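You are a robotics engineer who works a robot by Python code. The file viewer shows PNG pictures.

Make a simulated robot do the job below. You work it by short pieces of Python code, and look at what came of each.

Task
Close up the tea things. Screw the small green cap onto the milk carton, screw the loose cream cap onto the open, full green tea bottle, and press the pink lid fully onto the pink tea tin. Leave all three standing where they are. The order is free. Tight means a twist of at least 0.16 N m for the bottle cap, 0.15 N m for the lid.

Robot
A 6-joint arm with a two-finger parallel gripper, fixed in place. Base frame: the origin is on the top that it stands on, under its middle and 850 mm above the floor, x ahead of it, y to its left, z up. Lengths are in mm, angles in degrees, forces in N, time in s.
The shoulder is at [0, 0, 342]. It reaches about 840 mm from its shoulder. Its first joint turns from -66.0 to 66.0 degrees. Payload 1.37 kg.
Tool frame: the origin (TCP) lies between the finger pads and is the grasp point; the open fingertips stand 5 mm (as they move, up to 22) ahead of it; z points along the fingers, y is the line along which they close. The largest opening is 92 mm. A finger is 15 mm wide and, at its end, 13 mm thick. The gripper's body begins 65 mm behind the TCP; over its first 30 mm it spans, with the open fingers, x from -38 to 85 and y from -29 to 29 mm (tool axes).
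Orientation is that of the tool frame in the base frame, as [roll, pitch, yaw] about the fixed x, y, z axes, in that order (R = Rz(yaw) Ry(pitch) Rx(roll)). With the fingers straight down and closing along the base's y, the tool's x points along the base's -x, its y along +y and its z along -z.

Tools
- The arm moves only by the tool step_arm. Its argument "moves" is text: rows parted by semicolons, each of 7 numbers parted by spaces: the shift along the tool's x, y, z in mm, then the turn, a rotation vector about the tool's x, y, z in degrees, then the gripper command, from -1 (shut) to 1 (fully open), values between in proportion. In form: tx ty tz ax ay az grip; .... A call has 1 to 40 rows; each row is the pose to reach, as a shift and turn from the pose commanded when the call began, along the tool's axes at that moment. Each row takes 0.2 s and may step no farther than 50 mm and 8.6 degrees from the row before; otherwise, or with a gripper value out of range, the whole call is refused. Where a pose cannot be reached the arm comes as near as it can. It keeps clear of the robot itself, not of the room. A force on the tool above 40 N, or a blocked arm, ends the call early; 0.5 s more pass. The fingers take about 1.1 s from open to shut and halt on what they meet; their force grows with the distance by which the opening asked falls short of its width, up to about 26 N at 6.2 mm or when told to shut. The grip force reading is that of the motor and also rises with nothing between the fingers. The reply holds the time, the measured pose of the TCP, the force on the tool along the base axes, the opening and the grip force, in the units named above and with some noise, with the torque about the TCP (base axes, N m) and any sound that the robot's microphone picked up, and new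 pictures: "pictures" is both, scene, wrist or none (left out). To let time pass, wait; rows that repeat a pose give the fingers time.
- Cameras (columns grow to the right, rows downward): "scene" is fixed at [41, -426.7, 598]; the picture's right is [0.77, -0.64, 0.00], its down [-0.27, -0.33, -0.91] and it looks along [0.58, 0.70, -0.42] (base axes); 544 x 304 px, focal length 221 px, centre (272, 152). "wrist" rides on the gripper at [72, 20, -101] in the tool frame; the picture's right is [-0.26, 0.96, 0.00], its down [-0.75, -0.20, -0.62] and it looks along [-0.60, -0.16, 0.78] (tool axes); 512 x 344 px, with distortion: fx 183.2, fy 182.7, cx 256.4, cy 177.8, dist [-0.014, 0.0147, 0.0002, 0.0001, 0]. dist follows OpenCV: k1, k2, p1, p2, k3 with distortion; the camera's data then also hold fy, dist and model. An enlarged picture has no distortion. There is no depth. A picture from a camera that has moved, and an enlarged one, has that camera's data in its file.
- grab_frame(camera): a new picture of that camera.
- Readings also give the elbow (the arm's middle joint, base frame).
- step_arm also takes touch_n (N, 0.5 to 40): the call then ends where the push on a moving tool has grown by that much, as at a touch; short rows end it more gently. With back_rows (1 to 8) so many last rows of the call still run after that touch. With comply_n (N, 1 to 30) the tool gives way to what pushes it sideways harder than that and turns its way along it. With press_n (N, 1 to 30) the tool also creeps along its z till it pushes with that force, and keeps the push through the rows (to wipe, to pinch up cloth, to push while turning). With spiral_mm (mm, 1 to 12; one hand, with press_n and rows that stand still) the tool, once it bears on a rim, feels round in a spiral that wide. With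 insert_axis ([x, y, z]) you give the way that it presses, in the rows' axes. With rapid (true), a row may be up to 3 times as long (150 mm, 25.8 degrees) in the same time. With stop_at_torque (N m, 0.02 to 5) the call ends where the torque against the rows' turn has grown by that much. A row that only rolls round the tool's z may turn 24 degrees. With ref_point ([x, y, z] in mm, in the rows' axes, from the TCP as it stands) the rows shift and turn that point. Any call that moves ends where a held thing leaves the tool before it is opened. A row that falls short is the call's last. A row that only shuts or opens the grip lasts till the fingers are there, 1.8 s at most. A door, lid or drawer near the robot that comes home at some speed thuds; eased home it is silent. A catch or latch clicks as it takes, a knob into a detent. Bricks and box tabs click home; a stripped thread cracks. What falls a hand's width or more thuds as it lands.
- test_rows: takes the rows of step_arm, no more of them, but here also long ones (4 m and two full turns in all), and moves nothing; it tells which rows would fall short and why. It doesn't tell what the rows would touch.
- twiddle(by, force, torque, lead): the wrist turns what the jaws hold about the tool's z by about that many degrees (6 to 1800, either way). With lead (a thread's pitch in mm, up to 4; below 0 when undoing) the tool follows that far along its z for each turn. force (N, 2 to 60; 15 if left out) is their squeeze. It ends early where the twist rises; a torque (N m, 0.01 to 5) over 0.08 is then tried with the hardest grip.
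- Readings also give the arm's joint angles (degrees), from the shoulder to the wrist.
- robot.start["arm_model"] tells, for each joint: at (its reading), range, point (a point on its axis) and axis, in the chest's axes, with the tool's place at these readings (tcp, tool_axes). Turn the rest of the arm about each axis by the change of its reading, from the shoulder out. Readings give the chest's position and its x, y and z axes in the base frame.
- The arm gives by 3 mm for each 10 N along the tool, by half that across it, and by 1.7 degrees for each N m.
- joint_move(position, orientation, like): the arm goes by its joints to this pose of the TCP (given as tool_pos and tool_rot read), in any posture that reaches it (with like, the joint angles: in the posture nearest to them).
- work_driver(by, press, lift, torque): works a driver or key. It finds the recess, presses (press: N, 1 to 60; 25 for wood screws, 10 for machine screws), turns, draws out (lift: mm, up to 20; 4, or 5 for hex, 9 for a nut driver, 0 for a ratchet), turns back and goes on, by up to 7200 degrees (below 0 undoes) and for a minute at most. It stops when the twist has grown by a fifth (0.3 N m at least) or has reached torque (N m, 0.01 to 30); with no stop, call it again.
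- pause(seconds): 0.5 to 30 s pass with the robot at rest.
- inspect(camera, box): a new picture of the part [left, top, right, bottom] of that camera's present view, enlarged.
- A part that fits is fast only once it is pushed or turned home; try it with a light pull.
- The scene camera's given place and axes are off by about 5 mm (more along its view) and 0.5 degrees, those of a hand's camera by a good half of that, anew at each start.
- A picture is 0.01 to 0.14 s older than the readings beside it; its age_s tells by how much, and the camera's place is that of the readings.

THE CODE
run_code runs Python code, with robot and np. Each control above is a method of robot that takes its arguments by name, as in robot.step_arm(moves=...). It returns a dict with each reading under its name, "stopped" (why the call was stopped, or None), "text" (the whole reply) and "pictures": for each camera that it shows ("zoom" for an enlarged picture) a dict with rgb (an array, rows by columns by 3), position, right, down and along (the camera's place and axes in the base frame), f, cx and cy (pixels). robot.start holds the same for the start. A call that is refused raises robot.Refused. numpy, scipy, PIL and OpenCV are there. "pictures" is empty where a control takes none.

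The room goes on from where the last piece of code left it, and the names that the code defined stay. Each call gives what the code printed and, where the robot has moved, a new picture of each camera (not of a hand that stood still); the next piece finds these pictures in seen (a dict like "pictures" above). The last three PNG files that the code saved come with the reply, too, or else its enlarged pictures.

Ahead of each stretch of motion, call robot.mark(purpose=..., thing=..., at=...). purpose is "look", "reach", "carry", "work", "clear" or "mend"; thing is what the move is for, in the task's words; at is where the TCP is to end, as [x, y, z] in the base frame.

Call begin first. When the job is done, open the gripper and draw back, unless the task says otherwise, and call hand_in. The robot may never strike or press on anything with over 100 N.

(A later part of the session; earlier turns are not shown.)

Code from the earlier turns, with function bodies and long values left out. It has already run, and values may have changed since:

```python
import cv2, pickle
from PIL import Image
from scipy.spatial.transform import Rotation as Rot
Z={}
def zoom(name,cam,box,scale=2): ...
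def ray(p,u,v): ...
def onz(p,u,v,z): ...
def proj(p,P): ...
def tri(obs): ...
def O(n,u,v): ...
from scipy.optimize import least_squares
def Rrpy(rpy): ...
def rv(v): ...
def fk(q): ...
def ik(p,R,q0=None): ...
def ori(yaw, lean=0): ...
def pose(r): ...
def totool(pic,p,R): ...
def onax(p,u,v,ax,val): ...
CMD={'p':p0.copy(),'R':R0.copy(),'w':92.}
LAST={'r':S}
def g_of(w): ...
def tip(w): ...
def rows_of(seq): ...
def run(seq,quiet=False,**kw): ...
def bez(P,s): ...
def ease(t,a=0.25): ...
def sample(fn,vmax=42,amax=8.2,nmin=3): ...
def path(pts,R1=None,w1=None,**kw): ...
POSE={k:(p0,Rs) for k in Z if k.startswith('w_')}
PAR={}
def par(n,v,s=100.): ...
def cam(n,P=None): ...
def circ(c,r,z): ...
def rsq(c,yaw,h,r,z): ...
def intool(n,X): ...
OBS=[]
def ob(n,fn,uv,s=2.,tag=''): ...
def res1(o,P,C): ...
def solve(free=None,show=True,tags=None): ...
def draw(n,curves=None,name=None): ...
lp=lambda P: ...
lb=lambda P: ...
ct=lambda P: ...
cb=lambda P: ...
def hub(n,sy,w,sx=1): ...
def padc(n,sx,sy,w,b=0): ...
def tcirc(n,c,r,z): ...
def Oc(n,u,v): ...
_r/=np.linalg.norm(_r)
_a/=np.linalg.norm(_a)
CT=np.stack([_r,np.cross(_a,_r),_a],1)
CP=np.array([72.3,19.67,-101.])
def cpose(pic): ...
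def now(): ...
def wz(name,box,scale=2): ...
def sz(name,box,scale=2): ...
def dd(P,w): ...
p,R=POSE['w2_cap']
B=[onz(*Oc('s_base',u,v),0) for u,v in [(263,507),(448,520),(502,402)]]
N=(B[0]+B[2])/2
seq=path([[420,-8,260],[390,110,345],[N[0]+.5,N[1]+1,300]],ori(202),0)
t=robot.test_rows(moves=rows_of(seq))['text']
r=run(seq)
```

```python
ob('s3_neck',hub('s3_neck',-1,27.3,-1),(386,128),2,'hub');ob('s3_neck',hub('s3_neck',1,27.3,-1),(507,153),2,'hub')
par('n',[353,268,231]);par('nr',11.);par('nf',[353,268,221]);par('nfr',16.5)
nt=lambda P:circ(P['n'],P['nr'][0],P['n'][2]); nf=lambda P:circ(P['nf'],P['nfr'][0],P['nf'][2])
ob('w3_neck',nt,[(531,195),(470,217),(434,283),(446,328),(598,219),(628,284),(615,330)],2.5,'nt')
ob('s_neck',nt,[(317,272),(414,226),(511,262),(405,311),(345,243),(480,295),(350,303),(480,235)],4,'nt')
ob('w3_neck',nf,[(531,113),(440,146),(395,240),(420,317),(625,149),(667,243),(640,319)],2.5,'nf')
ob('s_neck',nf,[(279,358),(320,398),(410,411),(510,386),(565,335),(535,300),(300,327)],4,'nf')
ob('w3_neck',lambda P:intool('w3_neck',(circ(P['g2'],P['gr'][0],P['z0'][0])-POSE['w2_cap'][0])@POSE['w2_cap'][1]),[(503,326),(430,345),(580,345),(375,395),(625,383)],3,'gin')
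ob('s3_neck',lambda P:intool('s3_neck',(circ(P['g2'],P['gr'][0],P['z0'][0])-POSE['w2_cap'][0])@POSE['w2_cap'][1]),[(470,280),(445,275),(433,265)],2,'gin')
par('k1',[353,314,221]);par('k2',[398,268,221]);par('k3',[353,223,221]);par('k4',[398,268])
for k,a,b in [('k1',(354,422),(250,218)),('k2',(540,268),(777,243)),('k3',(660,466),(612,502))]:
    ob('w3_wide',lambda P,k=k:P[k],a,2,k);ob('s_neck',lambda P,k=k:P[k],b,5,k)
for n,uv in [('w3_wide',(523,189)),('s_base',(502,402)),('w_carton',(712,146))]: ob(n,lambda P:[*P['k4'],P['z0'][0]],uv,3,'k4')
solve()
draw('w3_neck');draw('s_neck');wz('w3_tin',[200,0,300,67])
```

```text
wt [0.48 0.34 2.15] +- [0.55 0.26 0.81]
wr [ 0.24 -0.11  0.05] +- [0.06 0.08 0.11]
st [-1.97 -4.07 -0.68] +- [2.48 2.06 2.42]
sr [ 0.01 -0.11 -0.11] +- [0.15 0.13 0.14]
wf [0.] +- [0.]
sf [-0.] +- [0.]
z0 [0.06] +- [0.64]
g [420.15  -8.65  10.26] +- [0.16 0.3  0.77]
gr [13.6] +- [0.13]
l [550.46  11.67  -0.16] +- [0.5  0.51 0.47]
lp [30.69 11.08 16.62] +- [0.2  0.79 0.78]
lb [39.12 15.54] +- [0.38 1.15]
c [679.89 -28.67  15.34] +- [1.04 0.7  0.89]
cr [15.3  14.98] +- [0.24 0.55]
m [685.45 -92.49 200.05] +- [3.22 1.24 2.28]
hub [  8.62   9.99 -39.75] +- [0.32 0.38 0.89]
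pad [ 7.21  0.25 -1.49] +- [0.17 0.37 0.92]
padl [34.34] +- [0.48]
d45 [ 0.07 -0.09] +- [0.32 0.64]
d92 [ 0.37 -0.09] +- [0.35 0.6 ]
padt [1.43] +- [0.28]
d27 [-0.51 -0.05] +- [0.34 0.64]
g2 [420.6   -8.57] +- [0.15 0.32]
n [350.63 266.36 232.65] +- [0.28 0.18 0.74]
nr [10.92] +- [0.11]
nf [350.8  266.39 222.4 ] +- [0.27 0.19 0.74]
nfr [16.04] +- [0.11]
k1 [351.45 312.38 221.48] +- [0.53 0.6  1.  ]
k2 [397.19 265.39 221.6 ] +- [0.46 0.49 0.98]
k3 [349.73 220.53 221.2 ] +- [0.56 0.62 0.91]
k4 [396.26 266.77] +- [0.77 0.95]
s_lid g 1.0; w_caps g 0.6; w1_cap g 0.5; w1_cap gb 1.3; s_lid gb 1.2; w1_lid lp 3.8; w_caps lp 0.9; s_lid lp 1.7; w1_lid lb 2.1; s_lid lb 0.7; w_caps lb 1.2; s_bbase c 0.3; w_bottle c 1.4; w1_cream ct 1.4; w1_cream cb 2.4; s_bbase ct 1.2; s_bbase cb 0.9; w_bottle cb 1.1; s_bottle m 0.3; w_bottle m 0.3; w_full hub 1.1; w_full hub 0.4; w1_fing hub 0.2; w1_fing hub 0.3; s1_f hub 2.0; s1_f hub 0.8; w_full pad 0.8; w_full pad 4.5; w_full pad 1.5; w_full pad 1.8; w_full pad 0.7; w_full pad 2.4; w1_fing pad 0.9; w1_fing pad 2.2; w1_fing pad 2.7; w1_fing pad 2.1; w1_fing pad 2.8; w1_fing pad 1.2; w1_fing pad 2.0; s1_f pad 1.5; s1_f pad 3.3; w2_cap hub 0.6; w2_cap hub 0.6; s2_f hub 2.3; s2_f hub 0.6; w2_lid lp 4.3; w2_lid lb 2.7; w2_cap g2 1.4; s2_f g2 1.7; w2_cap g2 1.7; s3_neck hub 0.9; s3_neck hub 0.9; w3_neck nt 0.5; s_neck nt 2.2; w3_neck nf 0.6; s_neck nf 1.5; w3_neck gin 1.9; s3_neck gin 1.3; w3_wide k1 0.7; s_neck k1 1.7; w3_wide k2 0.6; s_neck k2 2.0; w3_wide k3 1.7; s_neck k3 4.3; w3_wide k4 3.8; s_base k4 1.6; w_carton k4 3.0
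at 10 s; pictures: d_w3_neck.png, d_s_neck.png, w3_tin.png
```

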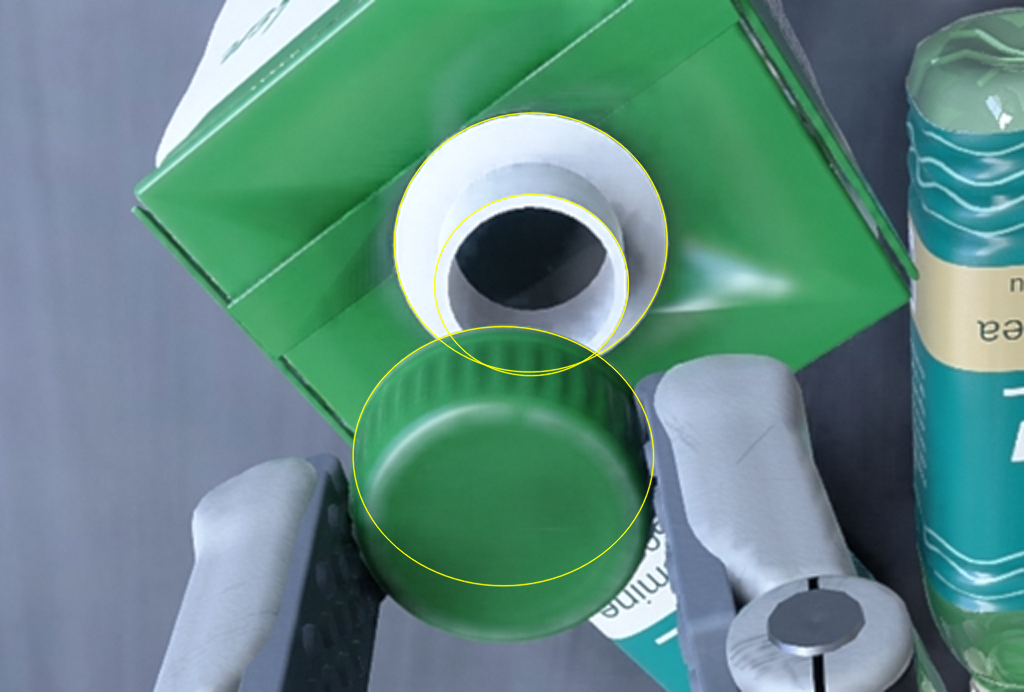

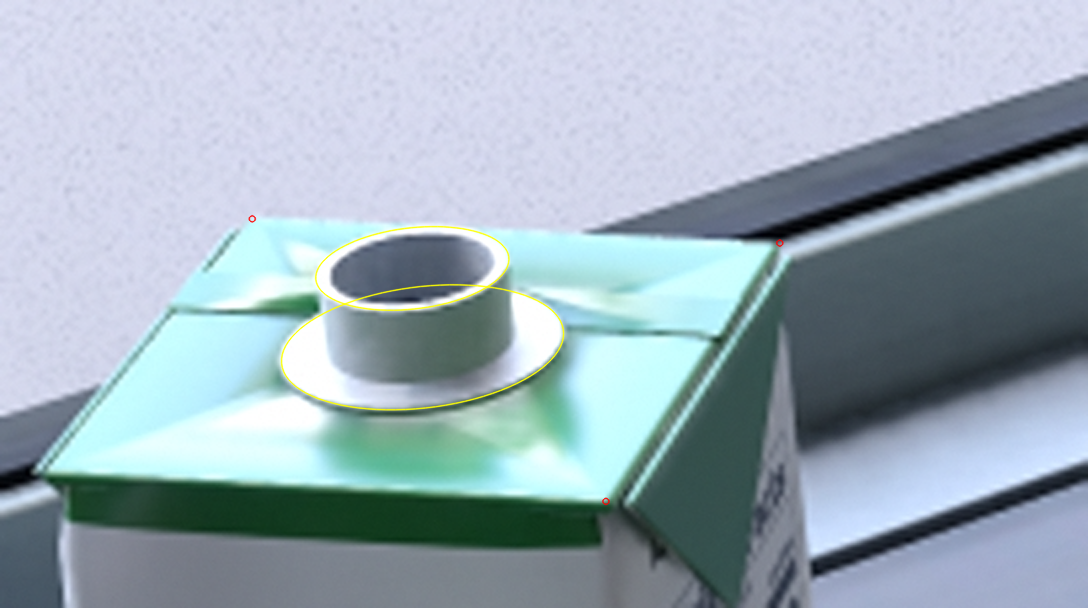

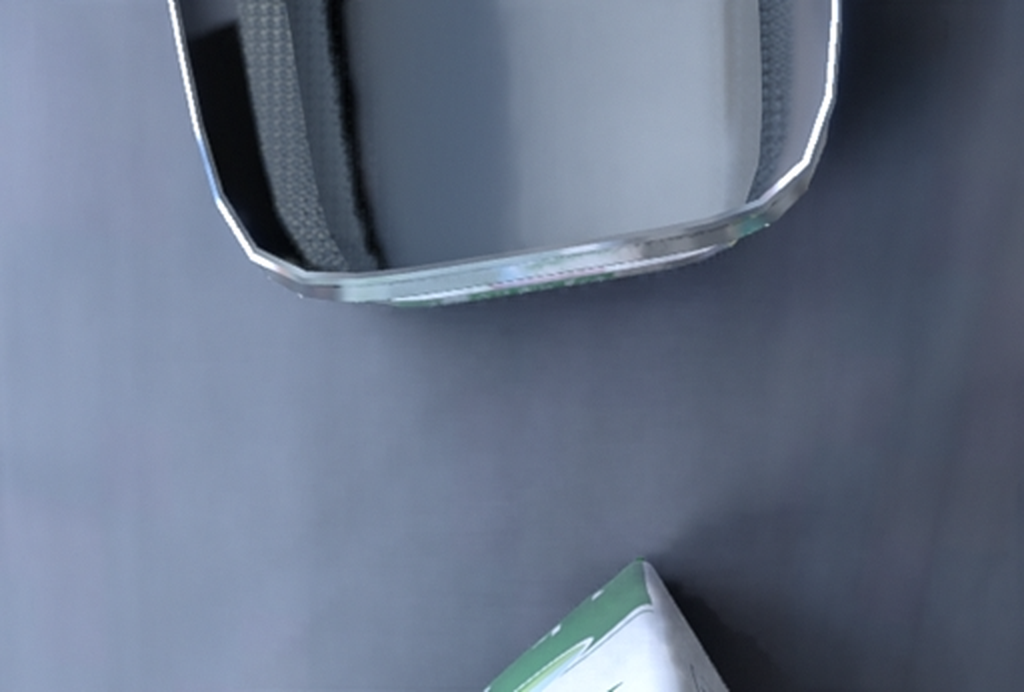

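```python
GIN=POSE['w2_cap'][1].T@(np.r_[PAR['g2'],PAR['z0']]-POSE['w2_cap'][0]);print(GIN)
def sync():
    CMD['p'],CMD['R']=now()
def rep(off=None):
    p,R=now();print('tcp',p,Rot.from_matrix(R).as_euler('xyz',degrees=True),'' if off is None else ('held',p+R@off))
rep(GIN);sync()
Rt=ori(202);NK=np.array([350.7,266.4,232.65])
robot.mark(purpose='carry',thing='small green cap',at=[351,266.5,252])
r=run(path([NK-Rt@GIN+[0,0,20],NK-Rt@GIN+[0,0,4]],Rt,0,vmax=18),quiet=True)
rep(GIN);sync()
e=(CMD['p']+CMD['R']@GIN-NK)[:2];print('err',e)
if np.linalg.norm(e)<2.5:
    seq=[(NK-Rt@GIN+[0,0,z],Rt,0) for z in np.arange(2.5,-10.6,-1.3)]
    r=run(seq,touch_n=4);rep(GIN)
wz('w4_neck',[205,110,310,190]);sz('s4_neck',[190,140,245,172])
```

```text
[ 0.43 -0.09 24.33]
tcp [352.54 269.3  299.47] [-179.94   -0.28   22.18] ('held', array([353.  , 269.61, 275.14]))
tcp [349.67 266.44 261.18] [179.85   0.1   22.22] ('held', array([350.01, 266.61, 236.84]))
err [-0.69  0.21]
clock: 12.7
tool_pos: [349.9, 264.8, 254.1]
tool_rot: [-180.0, 0.1, 21.7]
force: [-1.5, 0.6, 0.5]
moment: [0.04, 0.04, -0.02]
grip_width: 27.3
gripper_force: 26.0
joint angles: [-37.1, 32.9, 0.0, 102.3, 0.0, 45.0, -164.6]
elbow: [176.8, 133.8, 627.0]
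joints allow a turn about the tool's z of: [330.0, 0.0]
chest position: [-1.1, 1.2, 341.8]
chest axes: [[1.0, 0.0, 0.0], [0.0, 1.0, 0.0], [0.0, 0.0, 1.0]]
stopped in row 6: the force on the tool changed by as much as was asked; the commanded pose now lies on the row's line, as far along as the tool got
tcp [349.82 265.42 254.91] [179.96   0.1   21.7 ] ('held', array([350.15, 265.63, 230.57]))
at 13 s; pictures: scene, wrist, w4_neck.png, s4_neck.png
```

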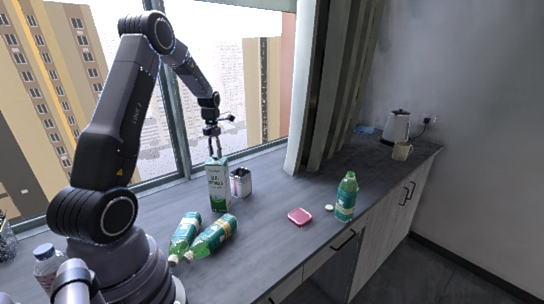

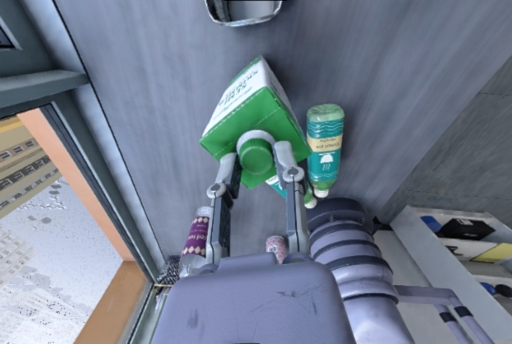

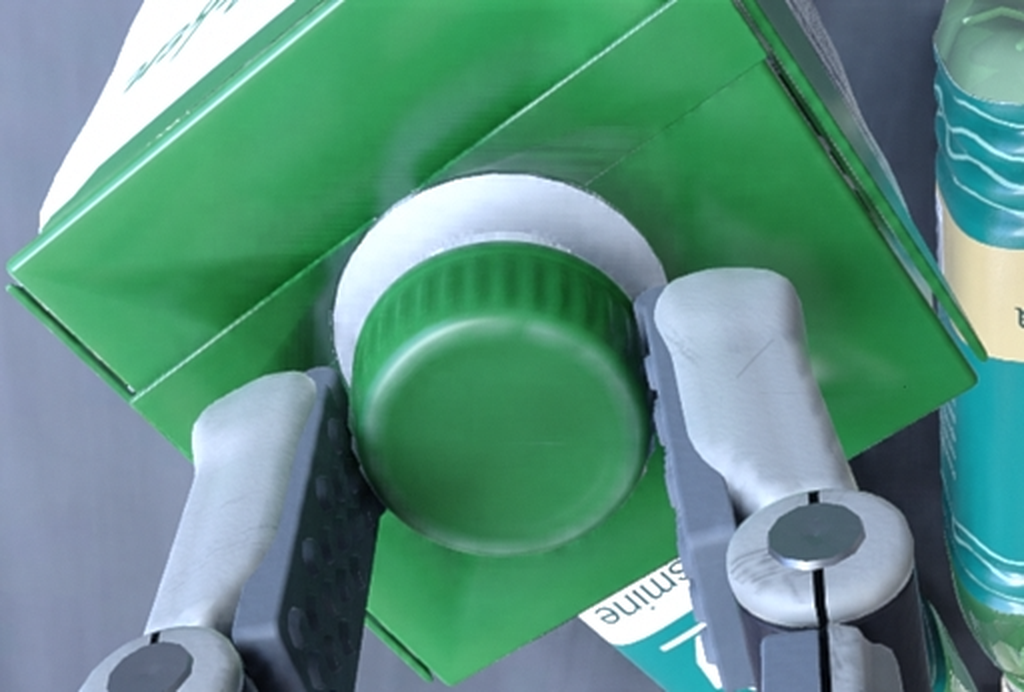

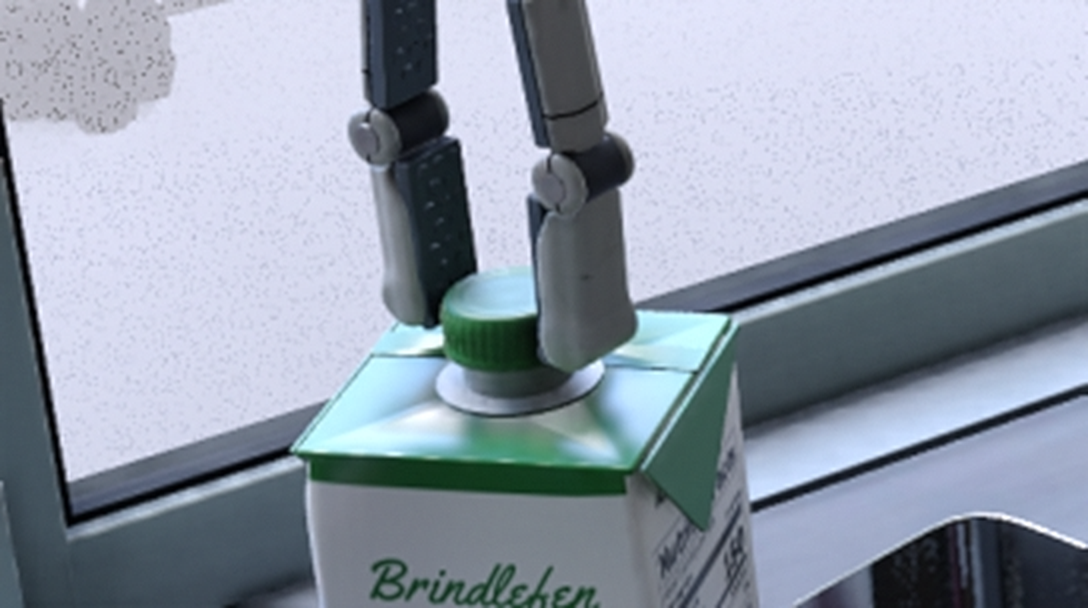

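```python
def fitcirc(n,uv,r,c0):
    c=cam(n)
    def f(x): return np.array([np.linalg.norm(onz(c,u/2,v/2,x[2])[:2]-x[:2])-r for u,v in uv])
    s=least_squares(f,np.array(c0,float));return s.x,np.abs(s.fun).max()
def fitcz(n,uv,z,c0):
    c=cam(n);Q=np.array([onz(c,u/2,v/2,z)[:2] for u,v in uv])
    s=least_squares(lambda x:np.linalg.norm(Q-x[:2],axis=1)-x[2],np.array(c0,float));return s.x,np.abs(s.fun).max()
uv=[(500,173),(420,191),(360,241),(334,310),(345,375),(590,193),(645,240),(664,278)]
print(fitcirc('w4_neck',uv,16.04,PAR['nf']),fitcz('w4_neck',uv,222.4,[350,266,16]))
sync()
robot.mark(purpose='work',thing='small green cap',at=[350.3,266,251])
r=run([(CMD['p'],CMD['R'],0)]*6,press_n=6);rep(GIN)
sz('s5_neck',[190,140,245,172])
```

```text
(array([349.89, 265.68, 221.72]), np.float64(0.07194291186290336)) (array([350.28, 265.73,  15.96]), np.float64(0.07164378271745875))
clock: 14.1
tool_pos: [350.0, 265.0, 254.0]
tool_rot: [179.9, 0.1, 21.7]
force: [-1.2, -0.8, 4.6]
mean force: [-1.6, -0.39, 5.39]
moment: [0.06, 0.02, 0.04]
grip_width: 27.3
gripper_force: 26.4
joint angles: [-37.2, 32.9, 0.0, 102.3, -0.1, 45.0, -164.4]
elbow: [176.8, 133.8, 627.0]
joints allow a turn about the tool's z of: [330.0, 0.0]
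chest position: [-1.1, 1.2, 341.8]
chest axes: [[1.0, 0.0, 0.0001], [0.0, 1.0, 0.0], [-0.0001, 0.0, 1.0]]
tcp [349.83 265.62 254.84] [179.85   0.07  21.73] ('held', array([350.18, 265.8 , 230.51]))
at 14 s; pictures: scene, wrist, s5_neck.png
```

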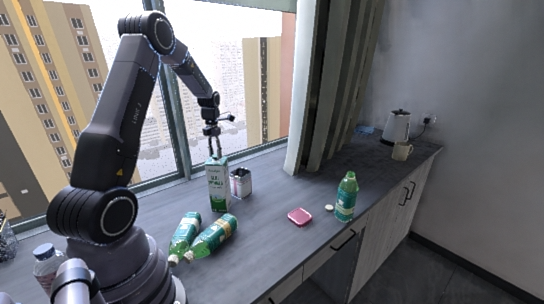

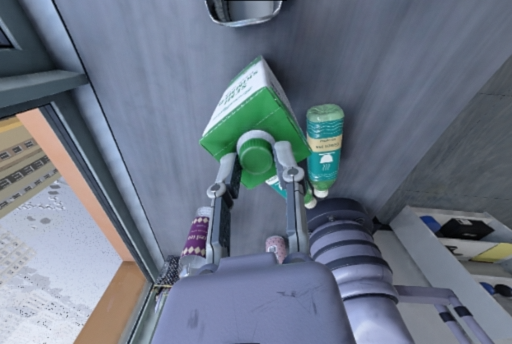

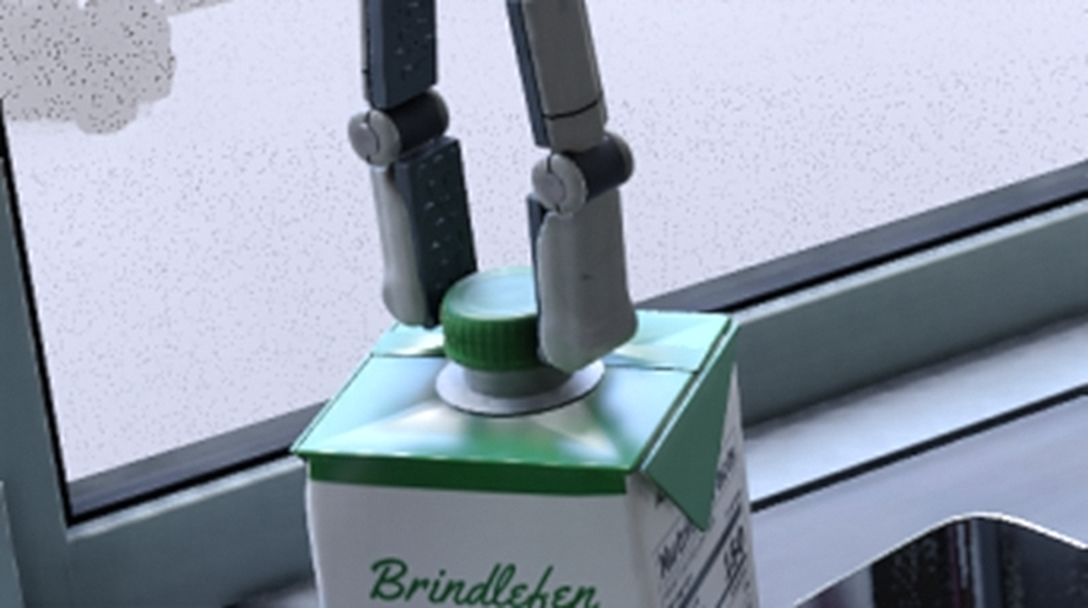

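```python
def roll(angles,w=0,**kw):
    r=robot.step_arm(moves='; '.join('0 0 0 0 0 %.2f %.3f'%(a,g_of(w)) for a in angles),**kw);LAST['r']=r;print(r['text']);sync();CMD['w']=w;return r
robot.mark(purpose='work',thing='small green cap',at=[350,265.7,250])
r=roll([6,18]+list(np.arange(33,214,15)),press_n=7,stop_at_torque=0.15);rep(GIN)
sz('s6_neck',[190,140,245,172]);wz('w6_neck',[205,110,310,190]);Z['w6']=r['pictures'].get('wrist') or robot.grab_frame(camera='wrist')['pictures']['wrist'];POSE['w6']=cpose(Z['w6'])
```

```text
clock: 17.6
tool_pos: [351.1, 265.5, 250.8]
tool_rot: [179.7, 0.0, 168.9]
force: [1.3, -0.8, 5.3]
moment: [0.15, -0.14, 0.06]
grip_width: 27.3
gripper_force: 26.3
joint angles: [-37.0, 33.1, 0.0, 102.5, 0.3, 44.1, 47.8]
elbow: [175.4, 133.8, 626.8]
joints allow a turn about the tool's z of: [120.0, -220.0]
chest position: [-1.1, 1.2, 341.8]
chest axes: [[1.0, 0.0, 0.0001], [0.0, 1.0, 0.0], [-0.0001, 0.0, 1.0]]
tcp [352.14 266.57 251.96] [179.65   0.06 168.99] ('held', array([351.76, 266.71, 227.63]))
at 18 s; pictures: scene, wrist, s6_neck.png, w6_neck.png
```

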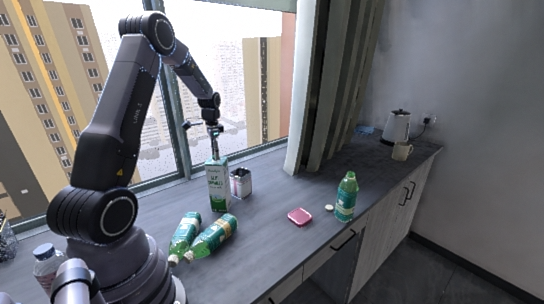

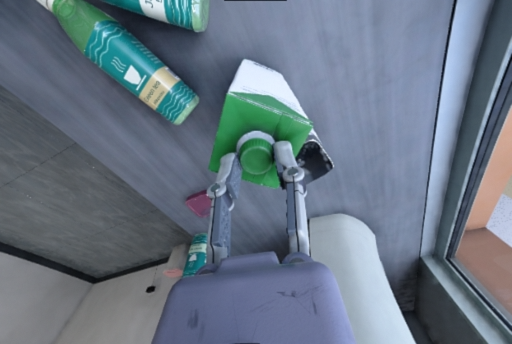

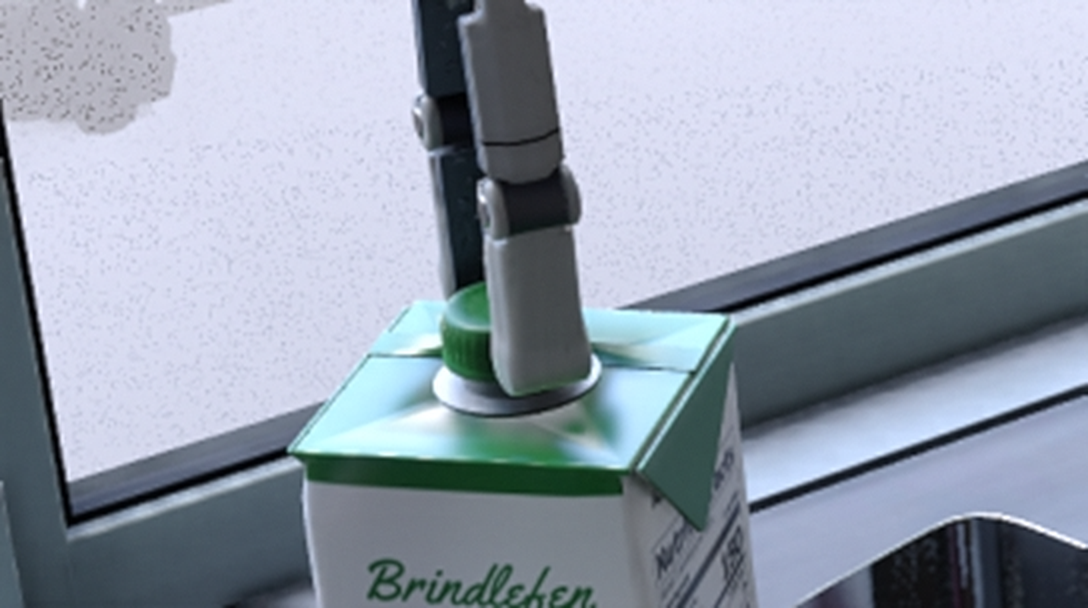

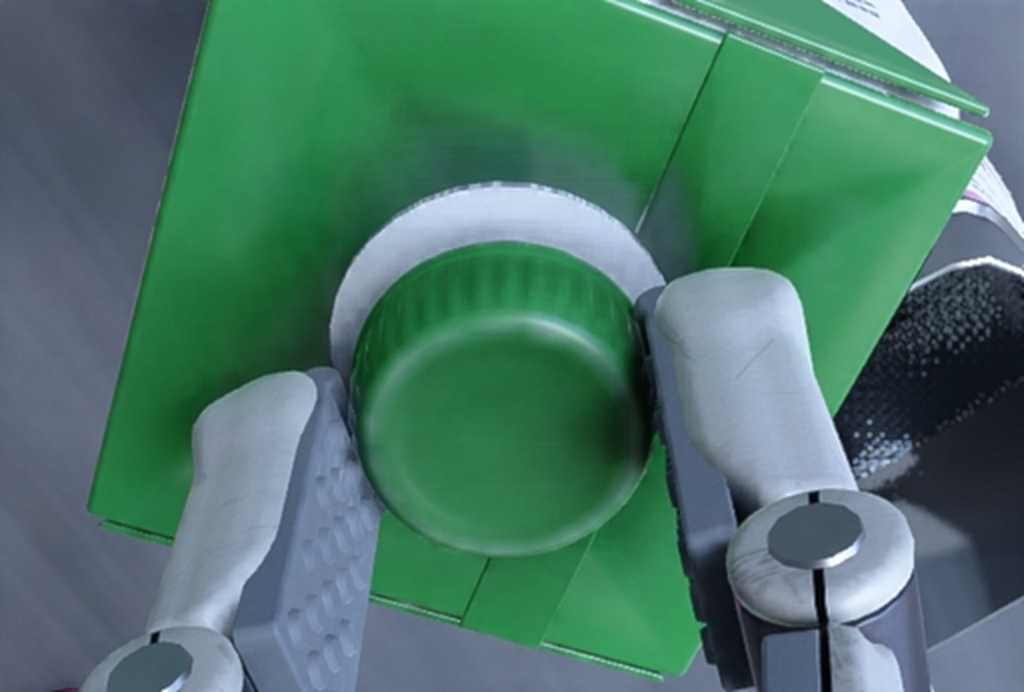

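```python
r=roll(list(np.linspace(0,119,15)[1:]),press_n=9,stop_at_torque=0.18);rep(GIN)
sz('s7_neck',[190,140,245,172]);wz('w7_neck',[205,110,310,190])
```

```text
clock: 20.9
tool_pos: [351.5, 266.6, 250.0]
tool_rot: [179.7, 0.0, 49.6]
force: [-0.9, -1.5, 8.7]
moment: [-0.35, -0.21, 0.02]
grip_width: 27.3
gripper_force: 26.1
joint angles: [-37.2, 33.2, 0.0, 102.6, -0.5, 44.1, 168.0]
elbow: [175.9, 132.6, 624.5]
joints allow a turn about the tool's z of: [0.0, -340.0]
chest position: [-1.1, 1.2, 341.8]
chest axes: [[1.0, 0.0, 0.0001], [0.0, 1.0, 0.0001], [-0.0001, -0.0001, 1.0]]
tcp [351.32 265.92 251.06] [179.59  -0.    49.6 ] ('held', array([351.66, 266.2 , 226.73]))
at 21 s; pictures: scene, wrist, s7_neck.png, w7_neck.png
```

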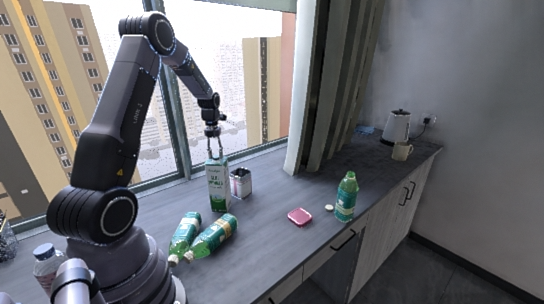

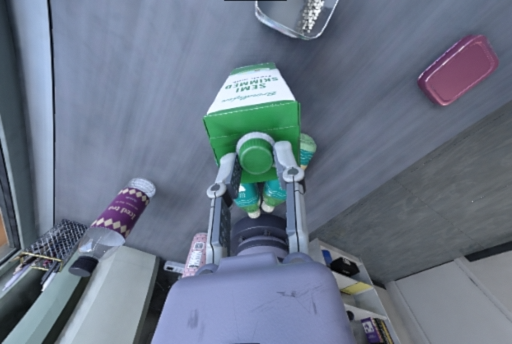

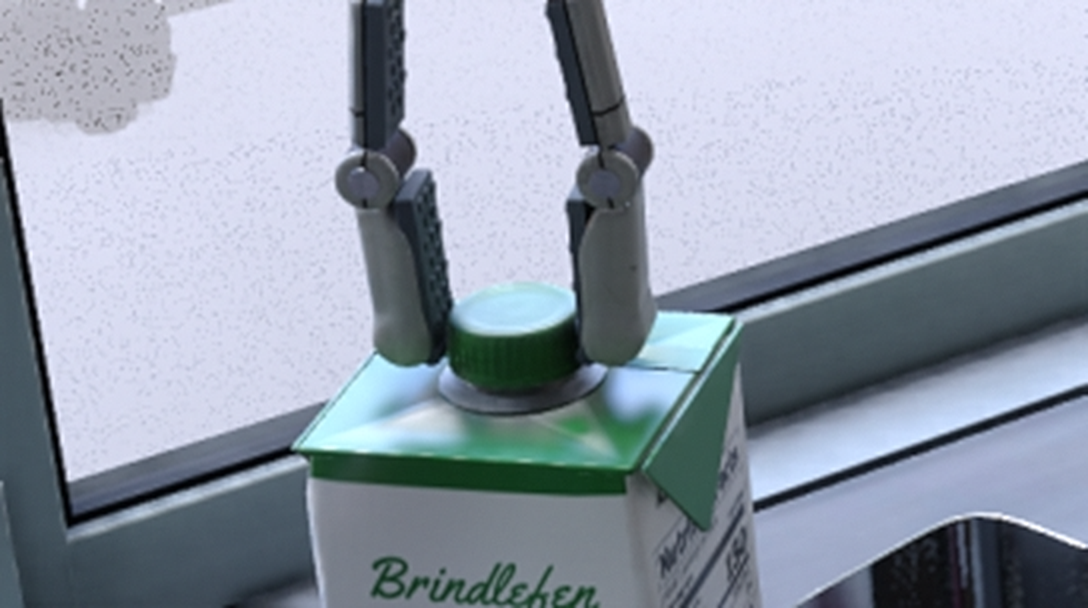

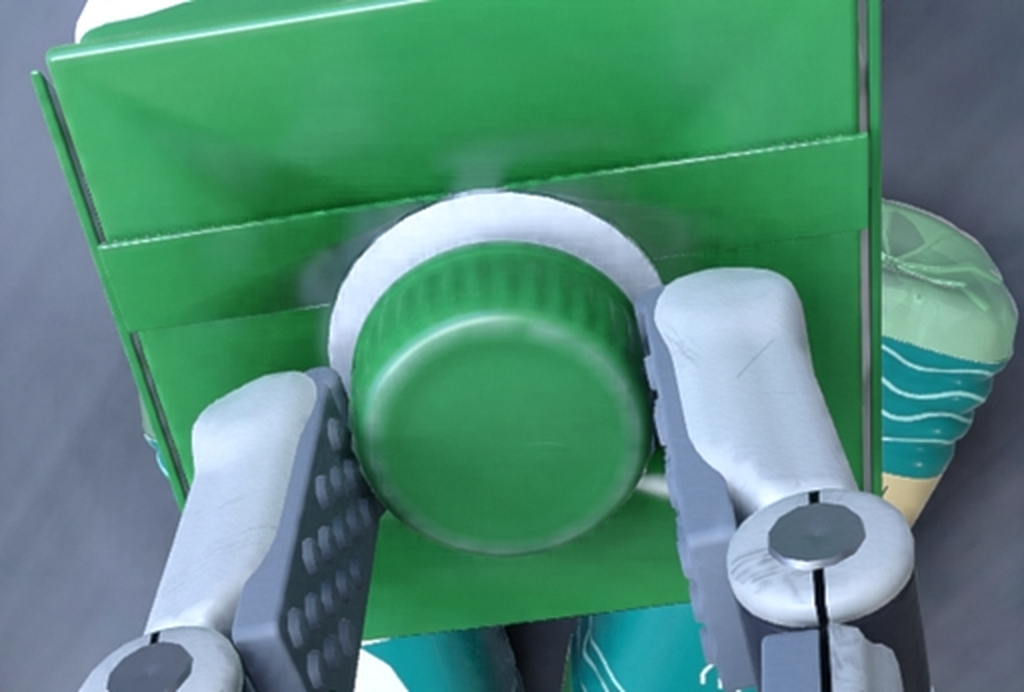

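```python
robot.mark(purpose='work',thing='small green cap',at=[350.5,266,248])
rows=['0 0 -2.2 0 0 0 %.3f'%g_of(38)]*2+['0 0 -2.2 0 0 %.2f %.3f'%(-a,g_of(38)) for a in [10]+list(np.linspace(32,290,12))+[300]]
r=robot.step_arm(moves='; '.join(rows));print(r['text']);sync();CMD['w']=38;rep()
wz('w8_neck',[205,110,310,190]);sz('s8_neck',[190,140,245,172])
```

```text
clock: 24.5
tool_pos: [351.7, 265.0, 248.3]
tool_rot: [179.8, 0.1, -10.2]
force: [0.2, 1.0, -0.3]
moment: [-0.01, 0.01, -0.03]
grip_width: 37.9
gripper_force: 0.1
joint angles: [-37.1, 33.5, 0.0, 102.5, -0.1, 44.2, -132.6]
elbow: [180.0, 133.4, 626.3]
joints allow a turn about the tool's z of: [300.0, -40.0]
chest position: [-1.1, 1.2, 341.8]
chest axes: [[1.0, 0.0, 0.0], [0.0, 1.0, 0.0], [0.0, 0.0, 1.0]]
tcp [350.79 267.03 248.06] [179.78   0.02 -10.16]
at 24 s; pictures: scene, wrist, w8_neck.png, s8_neck.png
```

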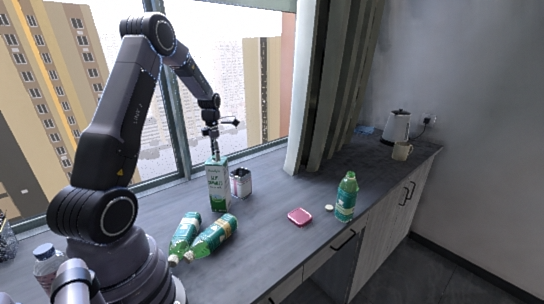

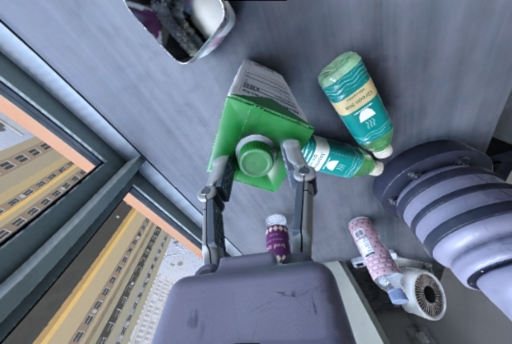

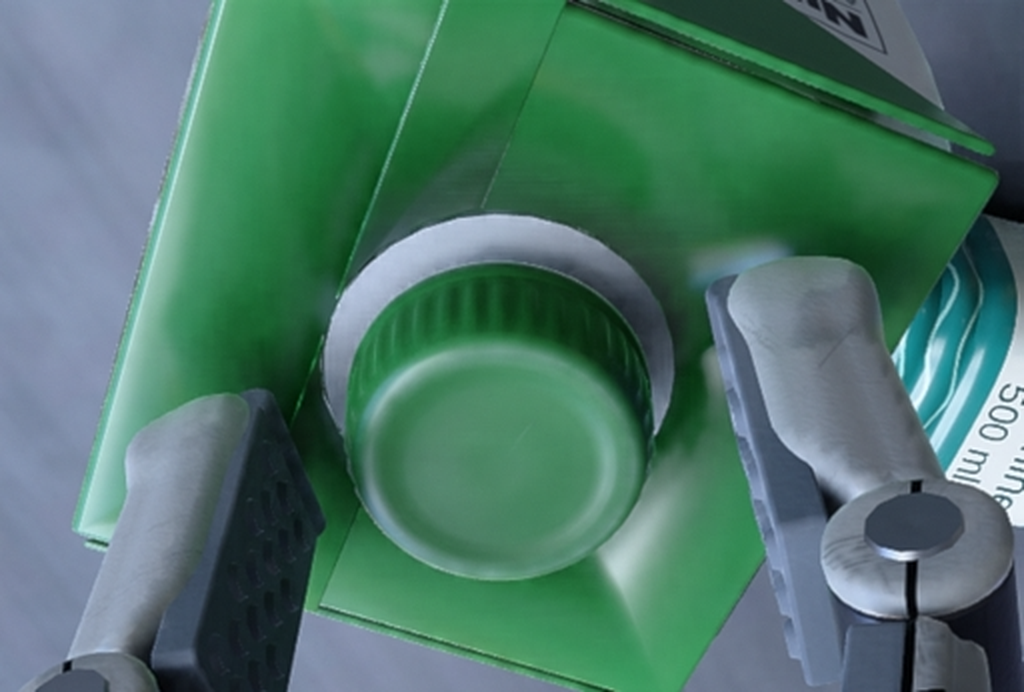

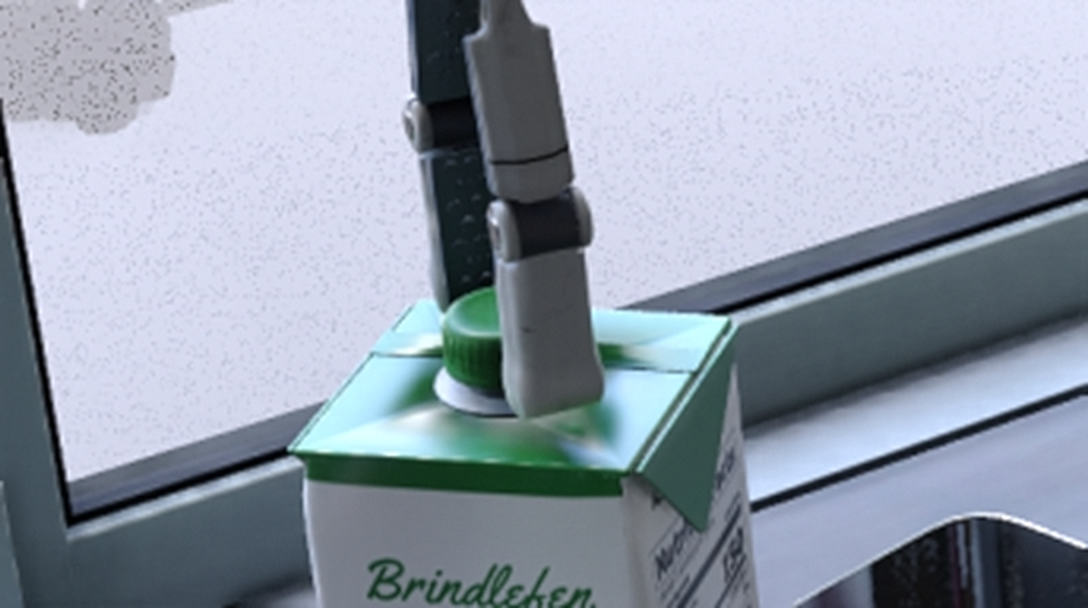

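```python
uv=[(500,214),(420,231),(355,280),(324,355),(332,410),(590,234),(650,287),(673,360),(660,422)]
x,e=fitcirc('w8_neck',uv,16.0,PAR['nf']);p,R=POSE['w8_neck'];t=R.T@(x-p);print(x,e,t)
wz('w8_tin',[115,0,245,87])
if np.linalg.norm(t[:2])<1.6:
    r=robot.step_arm(moves='%.2f %.2f -1.6 0 0 0 %.3f; %.2f %.2f -1.6 0 0 0 -1'%(t[0]*.6,t[1]*.6,g_of(38),t[0]*.6,t[1]*.6));print(r['text'])
    r=roll([4]+list(np.linspace(11,290,39)),press_n=9,stop_at_torque=0.2);rep()
    sz('s9_neck',[190,140,245,172]);wz('w9_neck',[205,110,310,190])
```

```text
[350.62 267.66 221.86] 0.1331452400591857 [-0.26 -0.69 26.2 ]
clock: 25.3
tool_pos: [351.6, 264.7, 251.1]
tool_rot: [179.8, 0.1, -10.2]
force: [-0.7, 0.7, 0.5]
moment: [0.05, -0.03, -0.01]
grip_width: 27.3
gripper_force: 26.0
joint angles: [-37.1, 33.3, 0.0, 102.4, -0.1, 44.5, -132.6]
elbow: [176.3, 134.3, 624.1]
joints allow a turn about the tool's z of: [300.0, -40.0]
chest position: [-1.1, 1.2, 341.8]
chest axes: [[1.0, 0.0, 0.0], [0.0, 1.0, 0.0], [0.0, 0.0, 1.0]]
clock: 29.3
tool_pos: [350.8, 265.5, 248.6]
tool_rot: [179.9, 0.1, -124.2]
force: [0.4, -0.7, 0.2]
moment: [-0.03, 0.01, -0.08]
grip_width: 27.3
gripper_force: 25.8
joint angles: [-37.1, 33.4, 0.0, 102.6, 0.1, 44.0, -18.8]
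elbow: [179.6, 135.4, 626.9]
joints allow a turn about the tool's z of: [190.0, -150.0]
chest position: [-1.1, 1.2, 341.8]
chest axes: [[1.0, 0.0, 0.0], [0.0, 1.0, 0.0], [0.0, 0.0, 1.0]]
stopped in row 17: the torque grew by the amount asked; the commanded pose is now the measured one
tcp [352.37 266.01 249.52] [-179.99    0.1  -124.26]
at 29 s; pictures: scene, wrist, w8_tin.png, s9_neck.png, w9_neck.png
```

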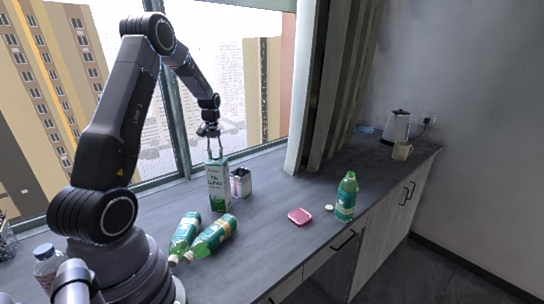

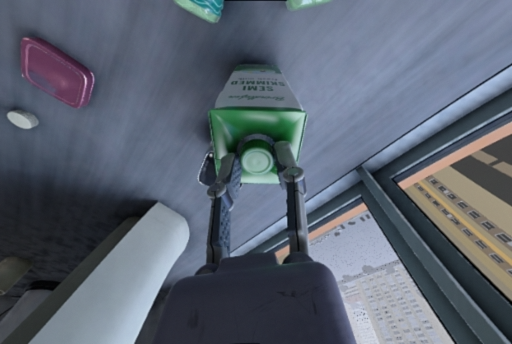

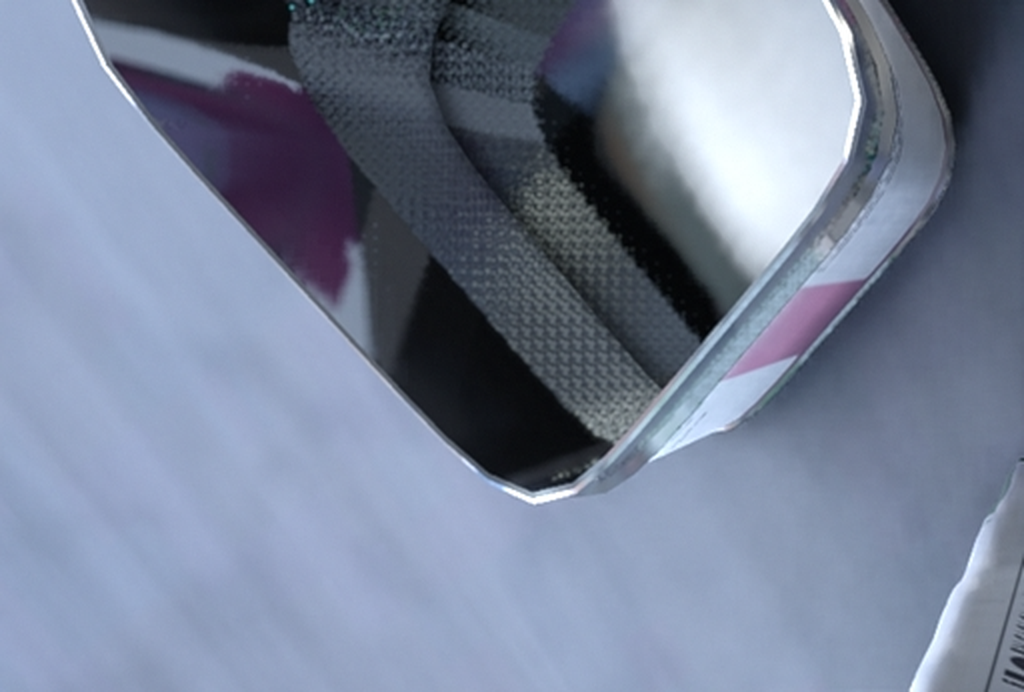

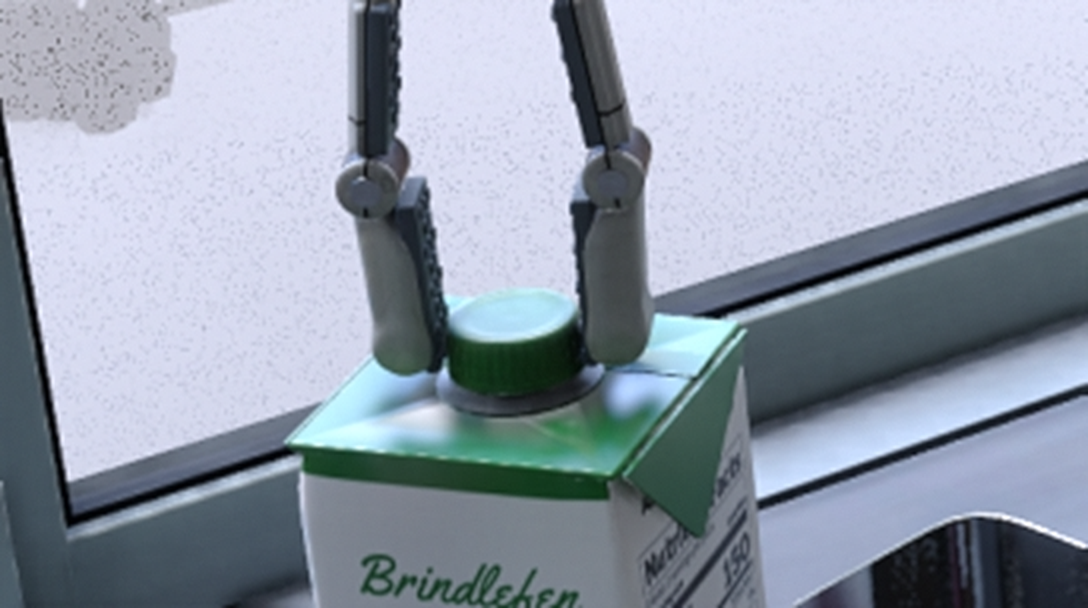

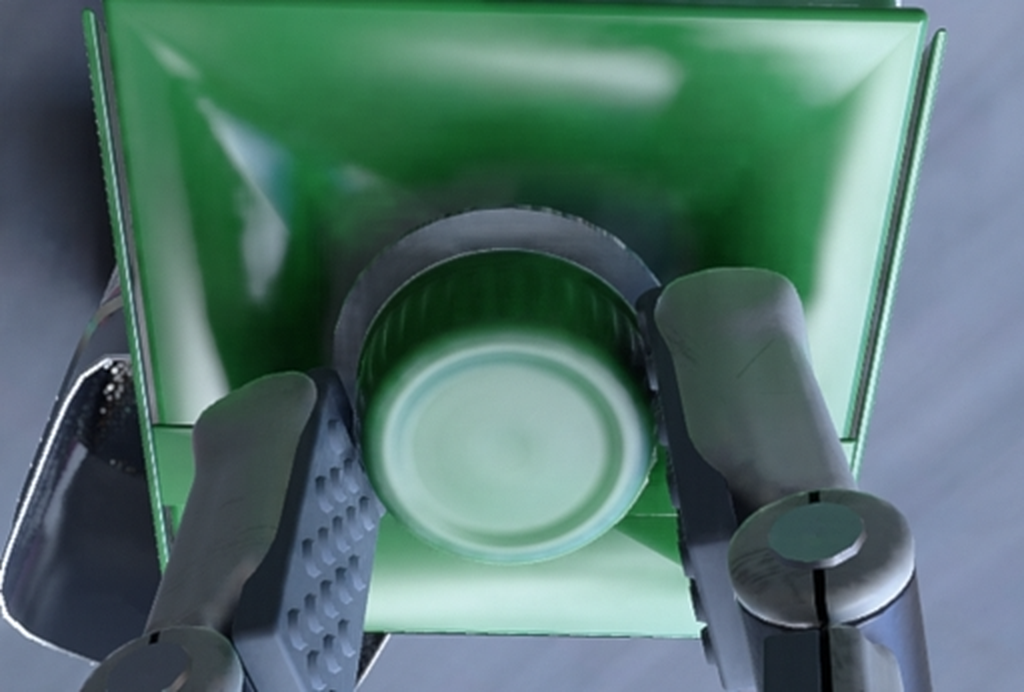

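```python
r=roll([0,0,0,0,.5,1,1.5,2,2.5,3],press_n=15,stop_at_torque=0.42);rep()
sz('s10_neck',[190,140,245,172])
```

```text
clock: 31.5
tool_pos: [350.6, 265.8, 249.7]
tool_rot: [179.8, 0.3, -126.9]
force: [-1.6, -0.2, 14.4]
moment: [-0.06, 0.06, 0.16]
grip_width: 27.3
gripper_force: 25.8
joint angles: [-37.1, 33.3, 0.0, 102.6, 0.4, 43.8, -16.3]
elbow: [177.2, 133.4, 623.1]
joints allow a turn about the tool's z of: [180.0, -150.0]
chest position: [-1.1, 1.2, 341.8]
chest axes: [[1.0, 0.0, 0.0001], [0.0, 1.0, 0.0001], [-0.0001, -0.0001, 1.0]]
tcp [351.   266.35 250.37] [ 179.76    0.28 -126.9 ]
at 32 s; pictures: scene, wrist, s10_neck.png
```

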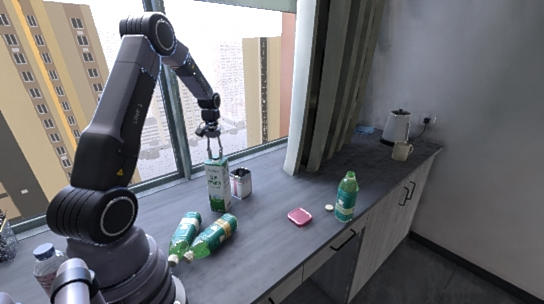

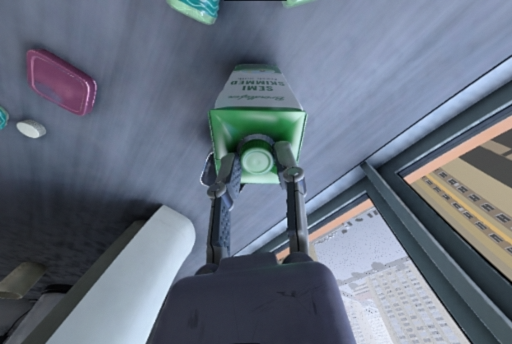

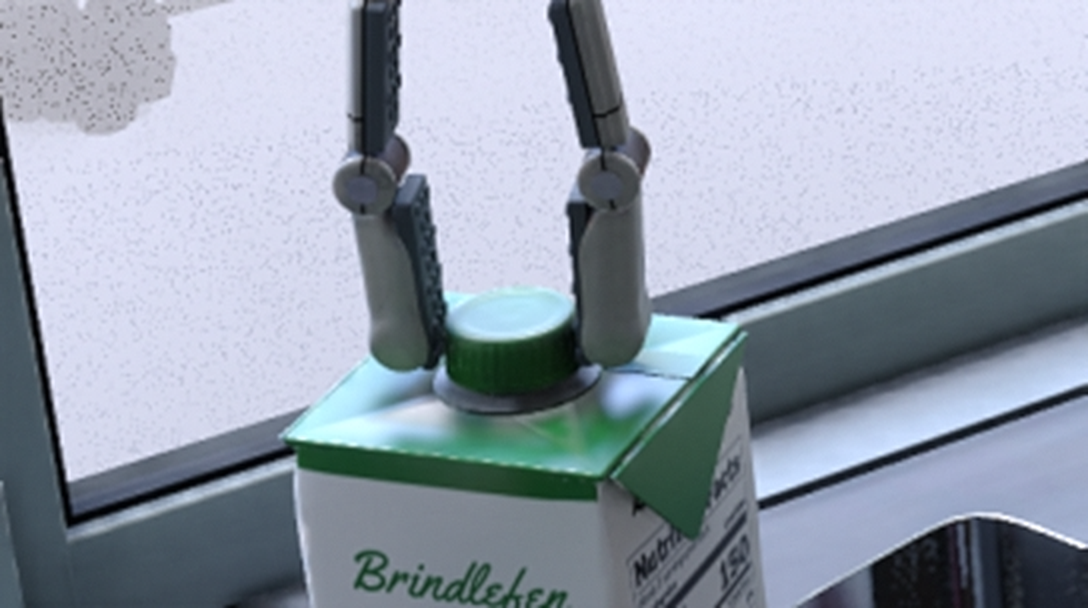

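```python
wz('w10_neck',[205,110,310,190])
def topview(n,c,z,half=55,res=.125):
    k=int(2*half/res);g=(np.arange(k)+.5)*res-half
    X,Y=np.meshgrid(g,-g);P=np.stack([X.ravel()+c[0],Y.ravel()+c[1],X.ravel()*0+z],1)
    q=(proj(cam(n),P)-.5).astype(np.float32)
    return cv2.remap(Z[n]['rgb'],q[:,0].reshape(k,k),q[:,1].reshape(k,k),cv2.INTER_CUBIC)
a=Z['w9_neck']['rgb'].astype(int);b=Z['w10_neck']['rgb'].astype(int)
Image.fromarray(np.clip(128+2*(a-b),0,255).astype(np.uint8)).resize((1024,692)).save('diff.png')
for n,uv in [('s8_neck',[(291,450),(634,472)]),('s9_neck',[(287,443),(608,477)]),('s10_neck',[(283,437),(598,477)])]:
    A,B=[onz(*Oc(n,u,v),221.4) for u,v in uv];print(n,np.degrees(np.arctan2(*(B-A)[1::-1])))
sz('s10_base',[190,170,280,220])
```

```text
s8_neck -47.232916335075956
s9_neck -51.75252229508321
s10_neck -53.9272826167129
at 32 s; pictures: w10_neck.png, diff.png, s10_base.png
```

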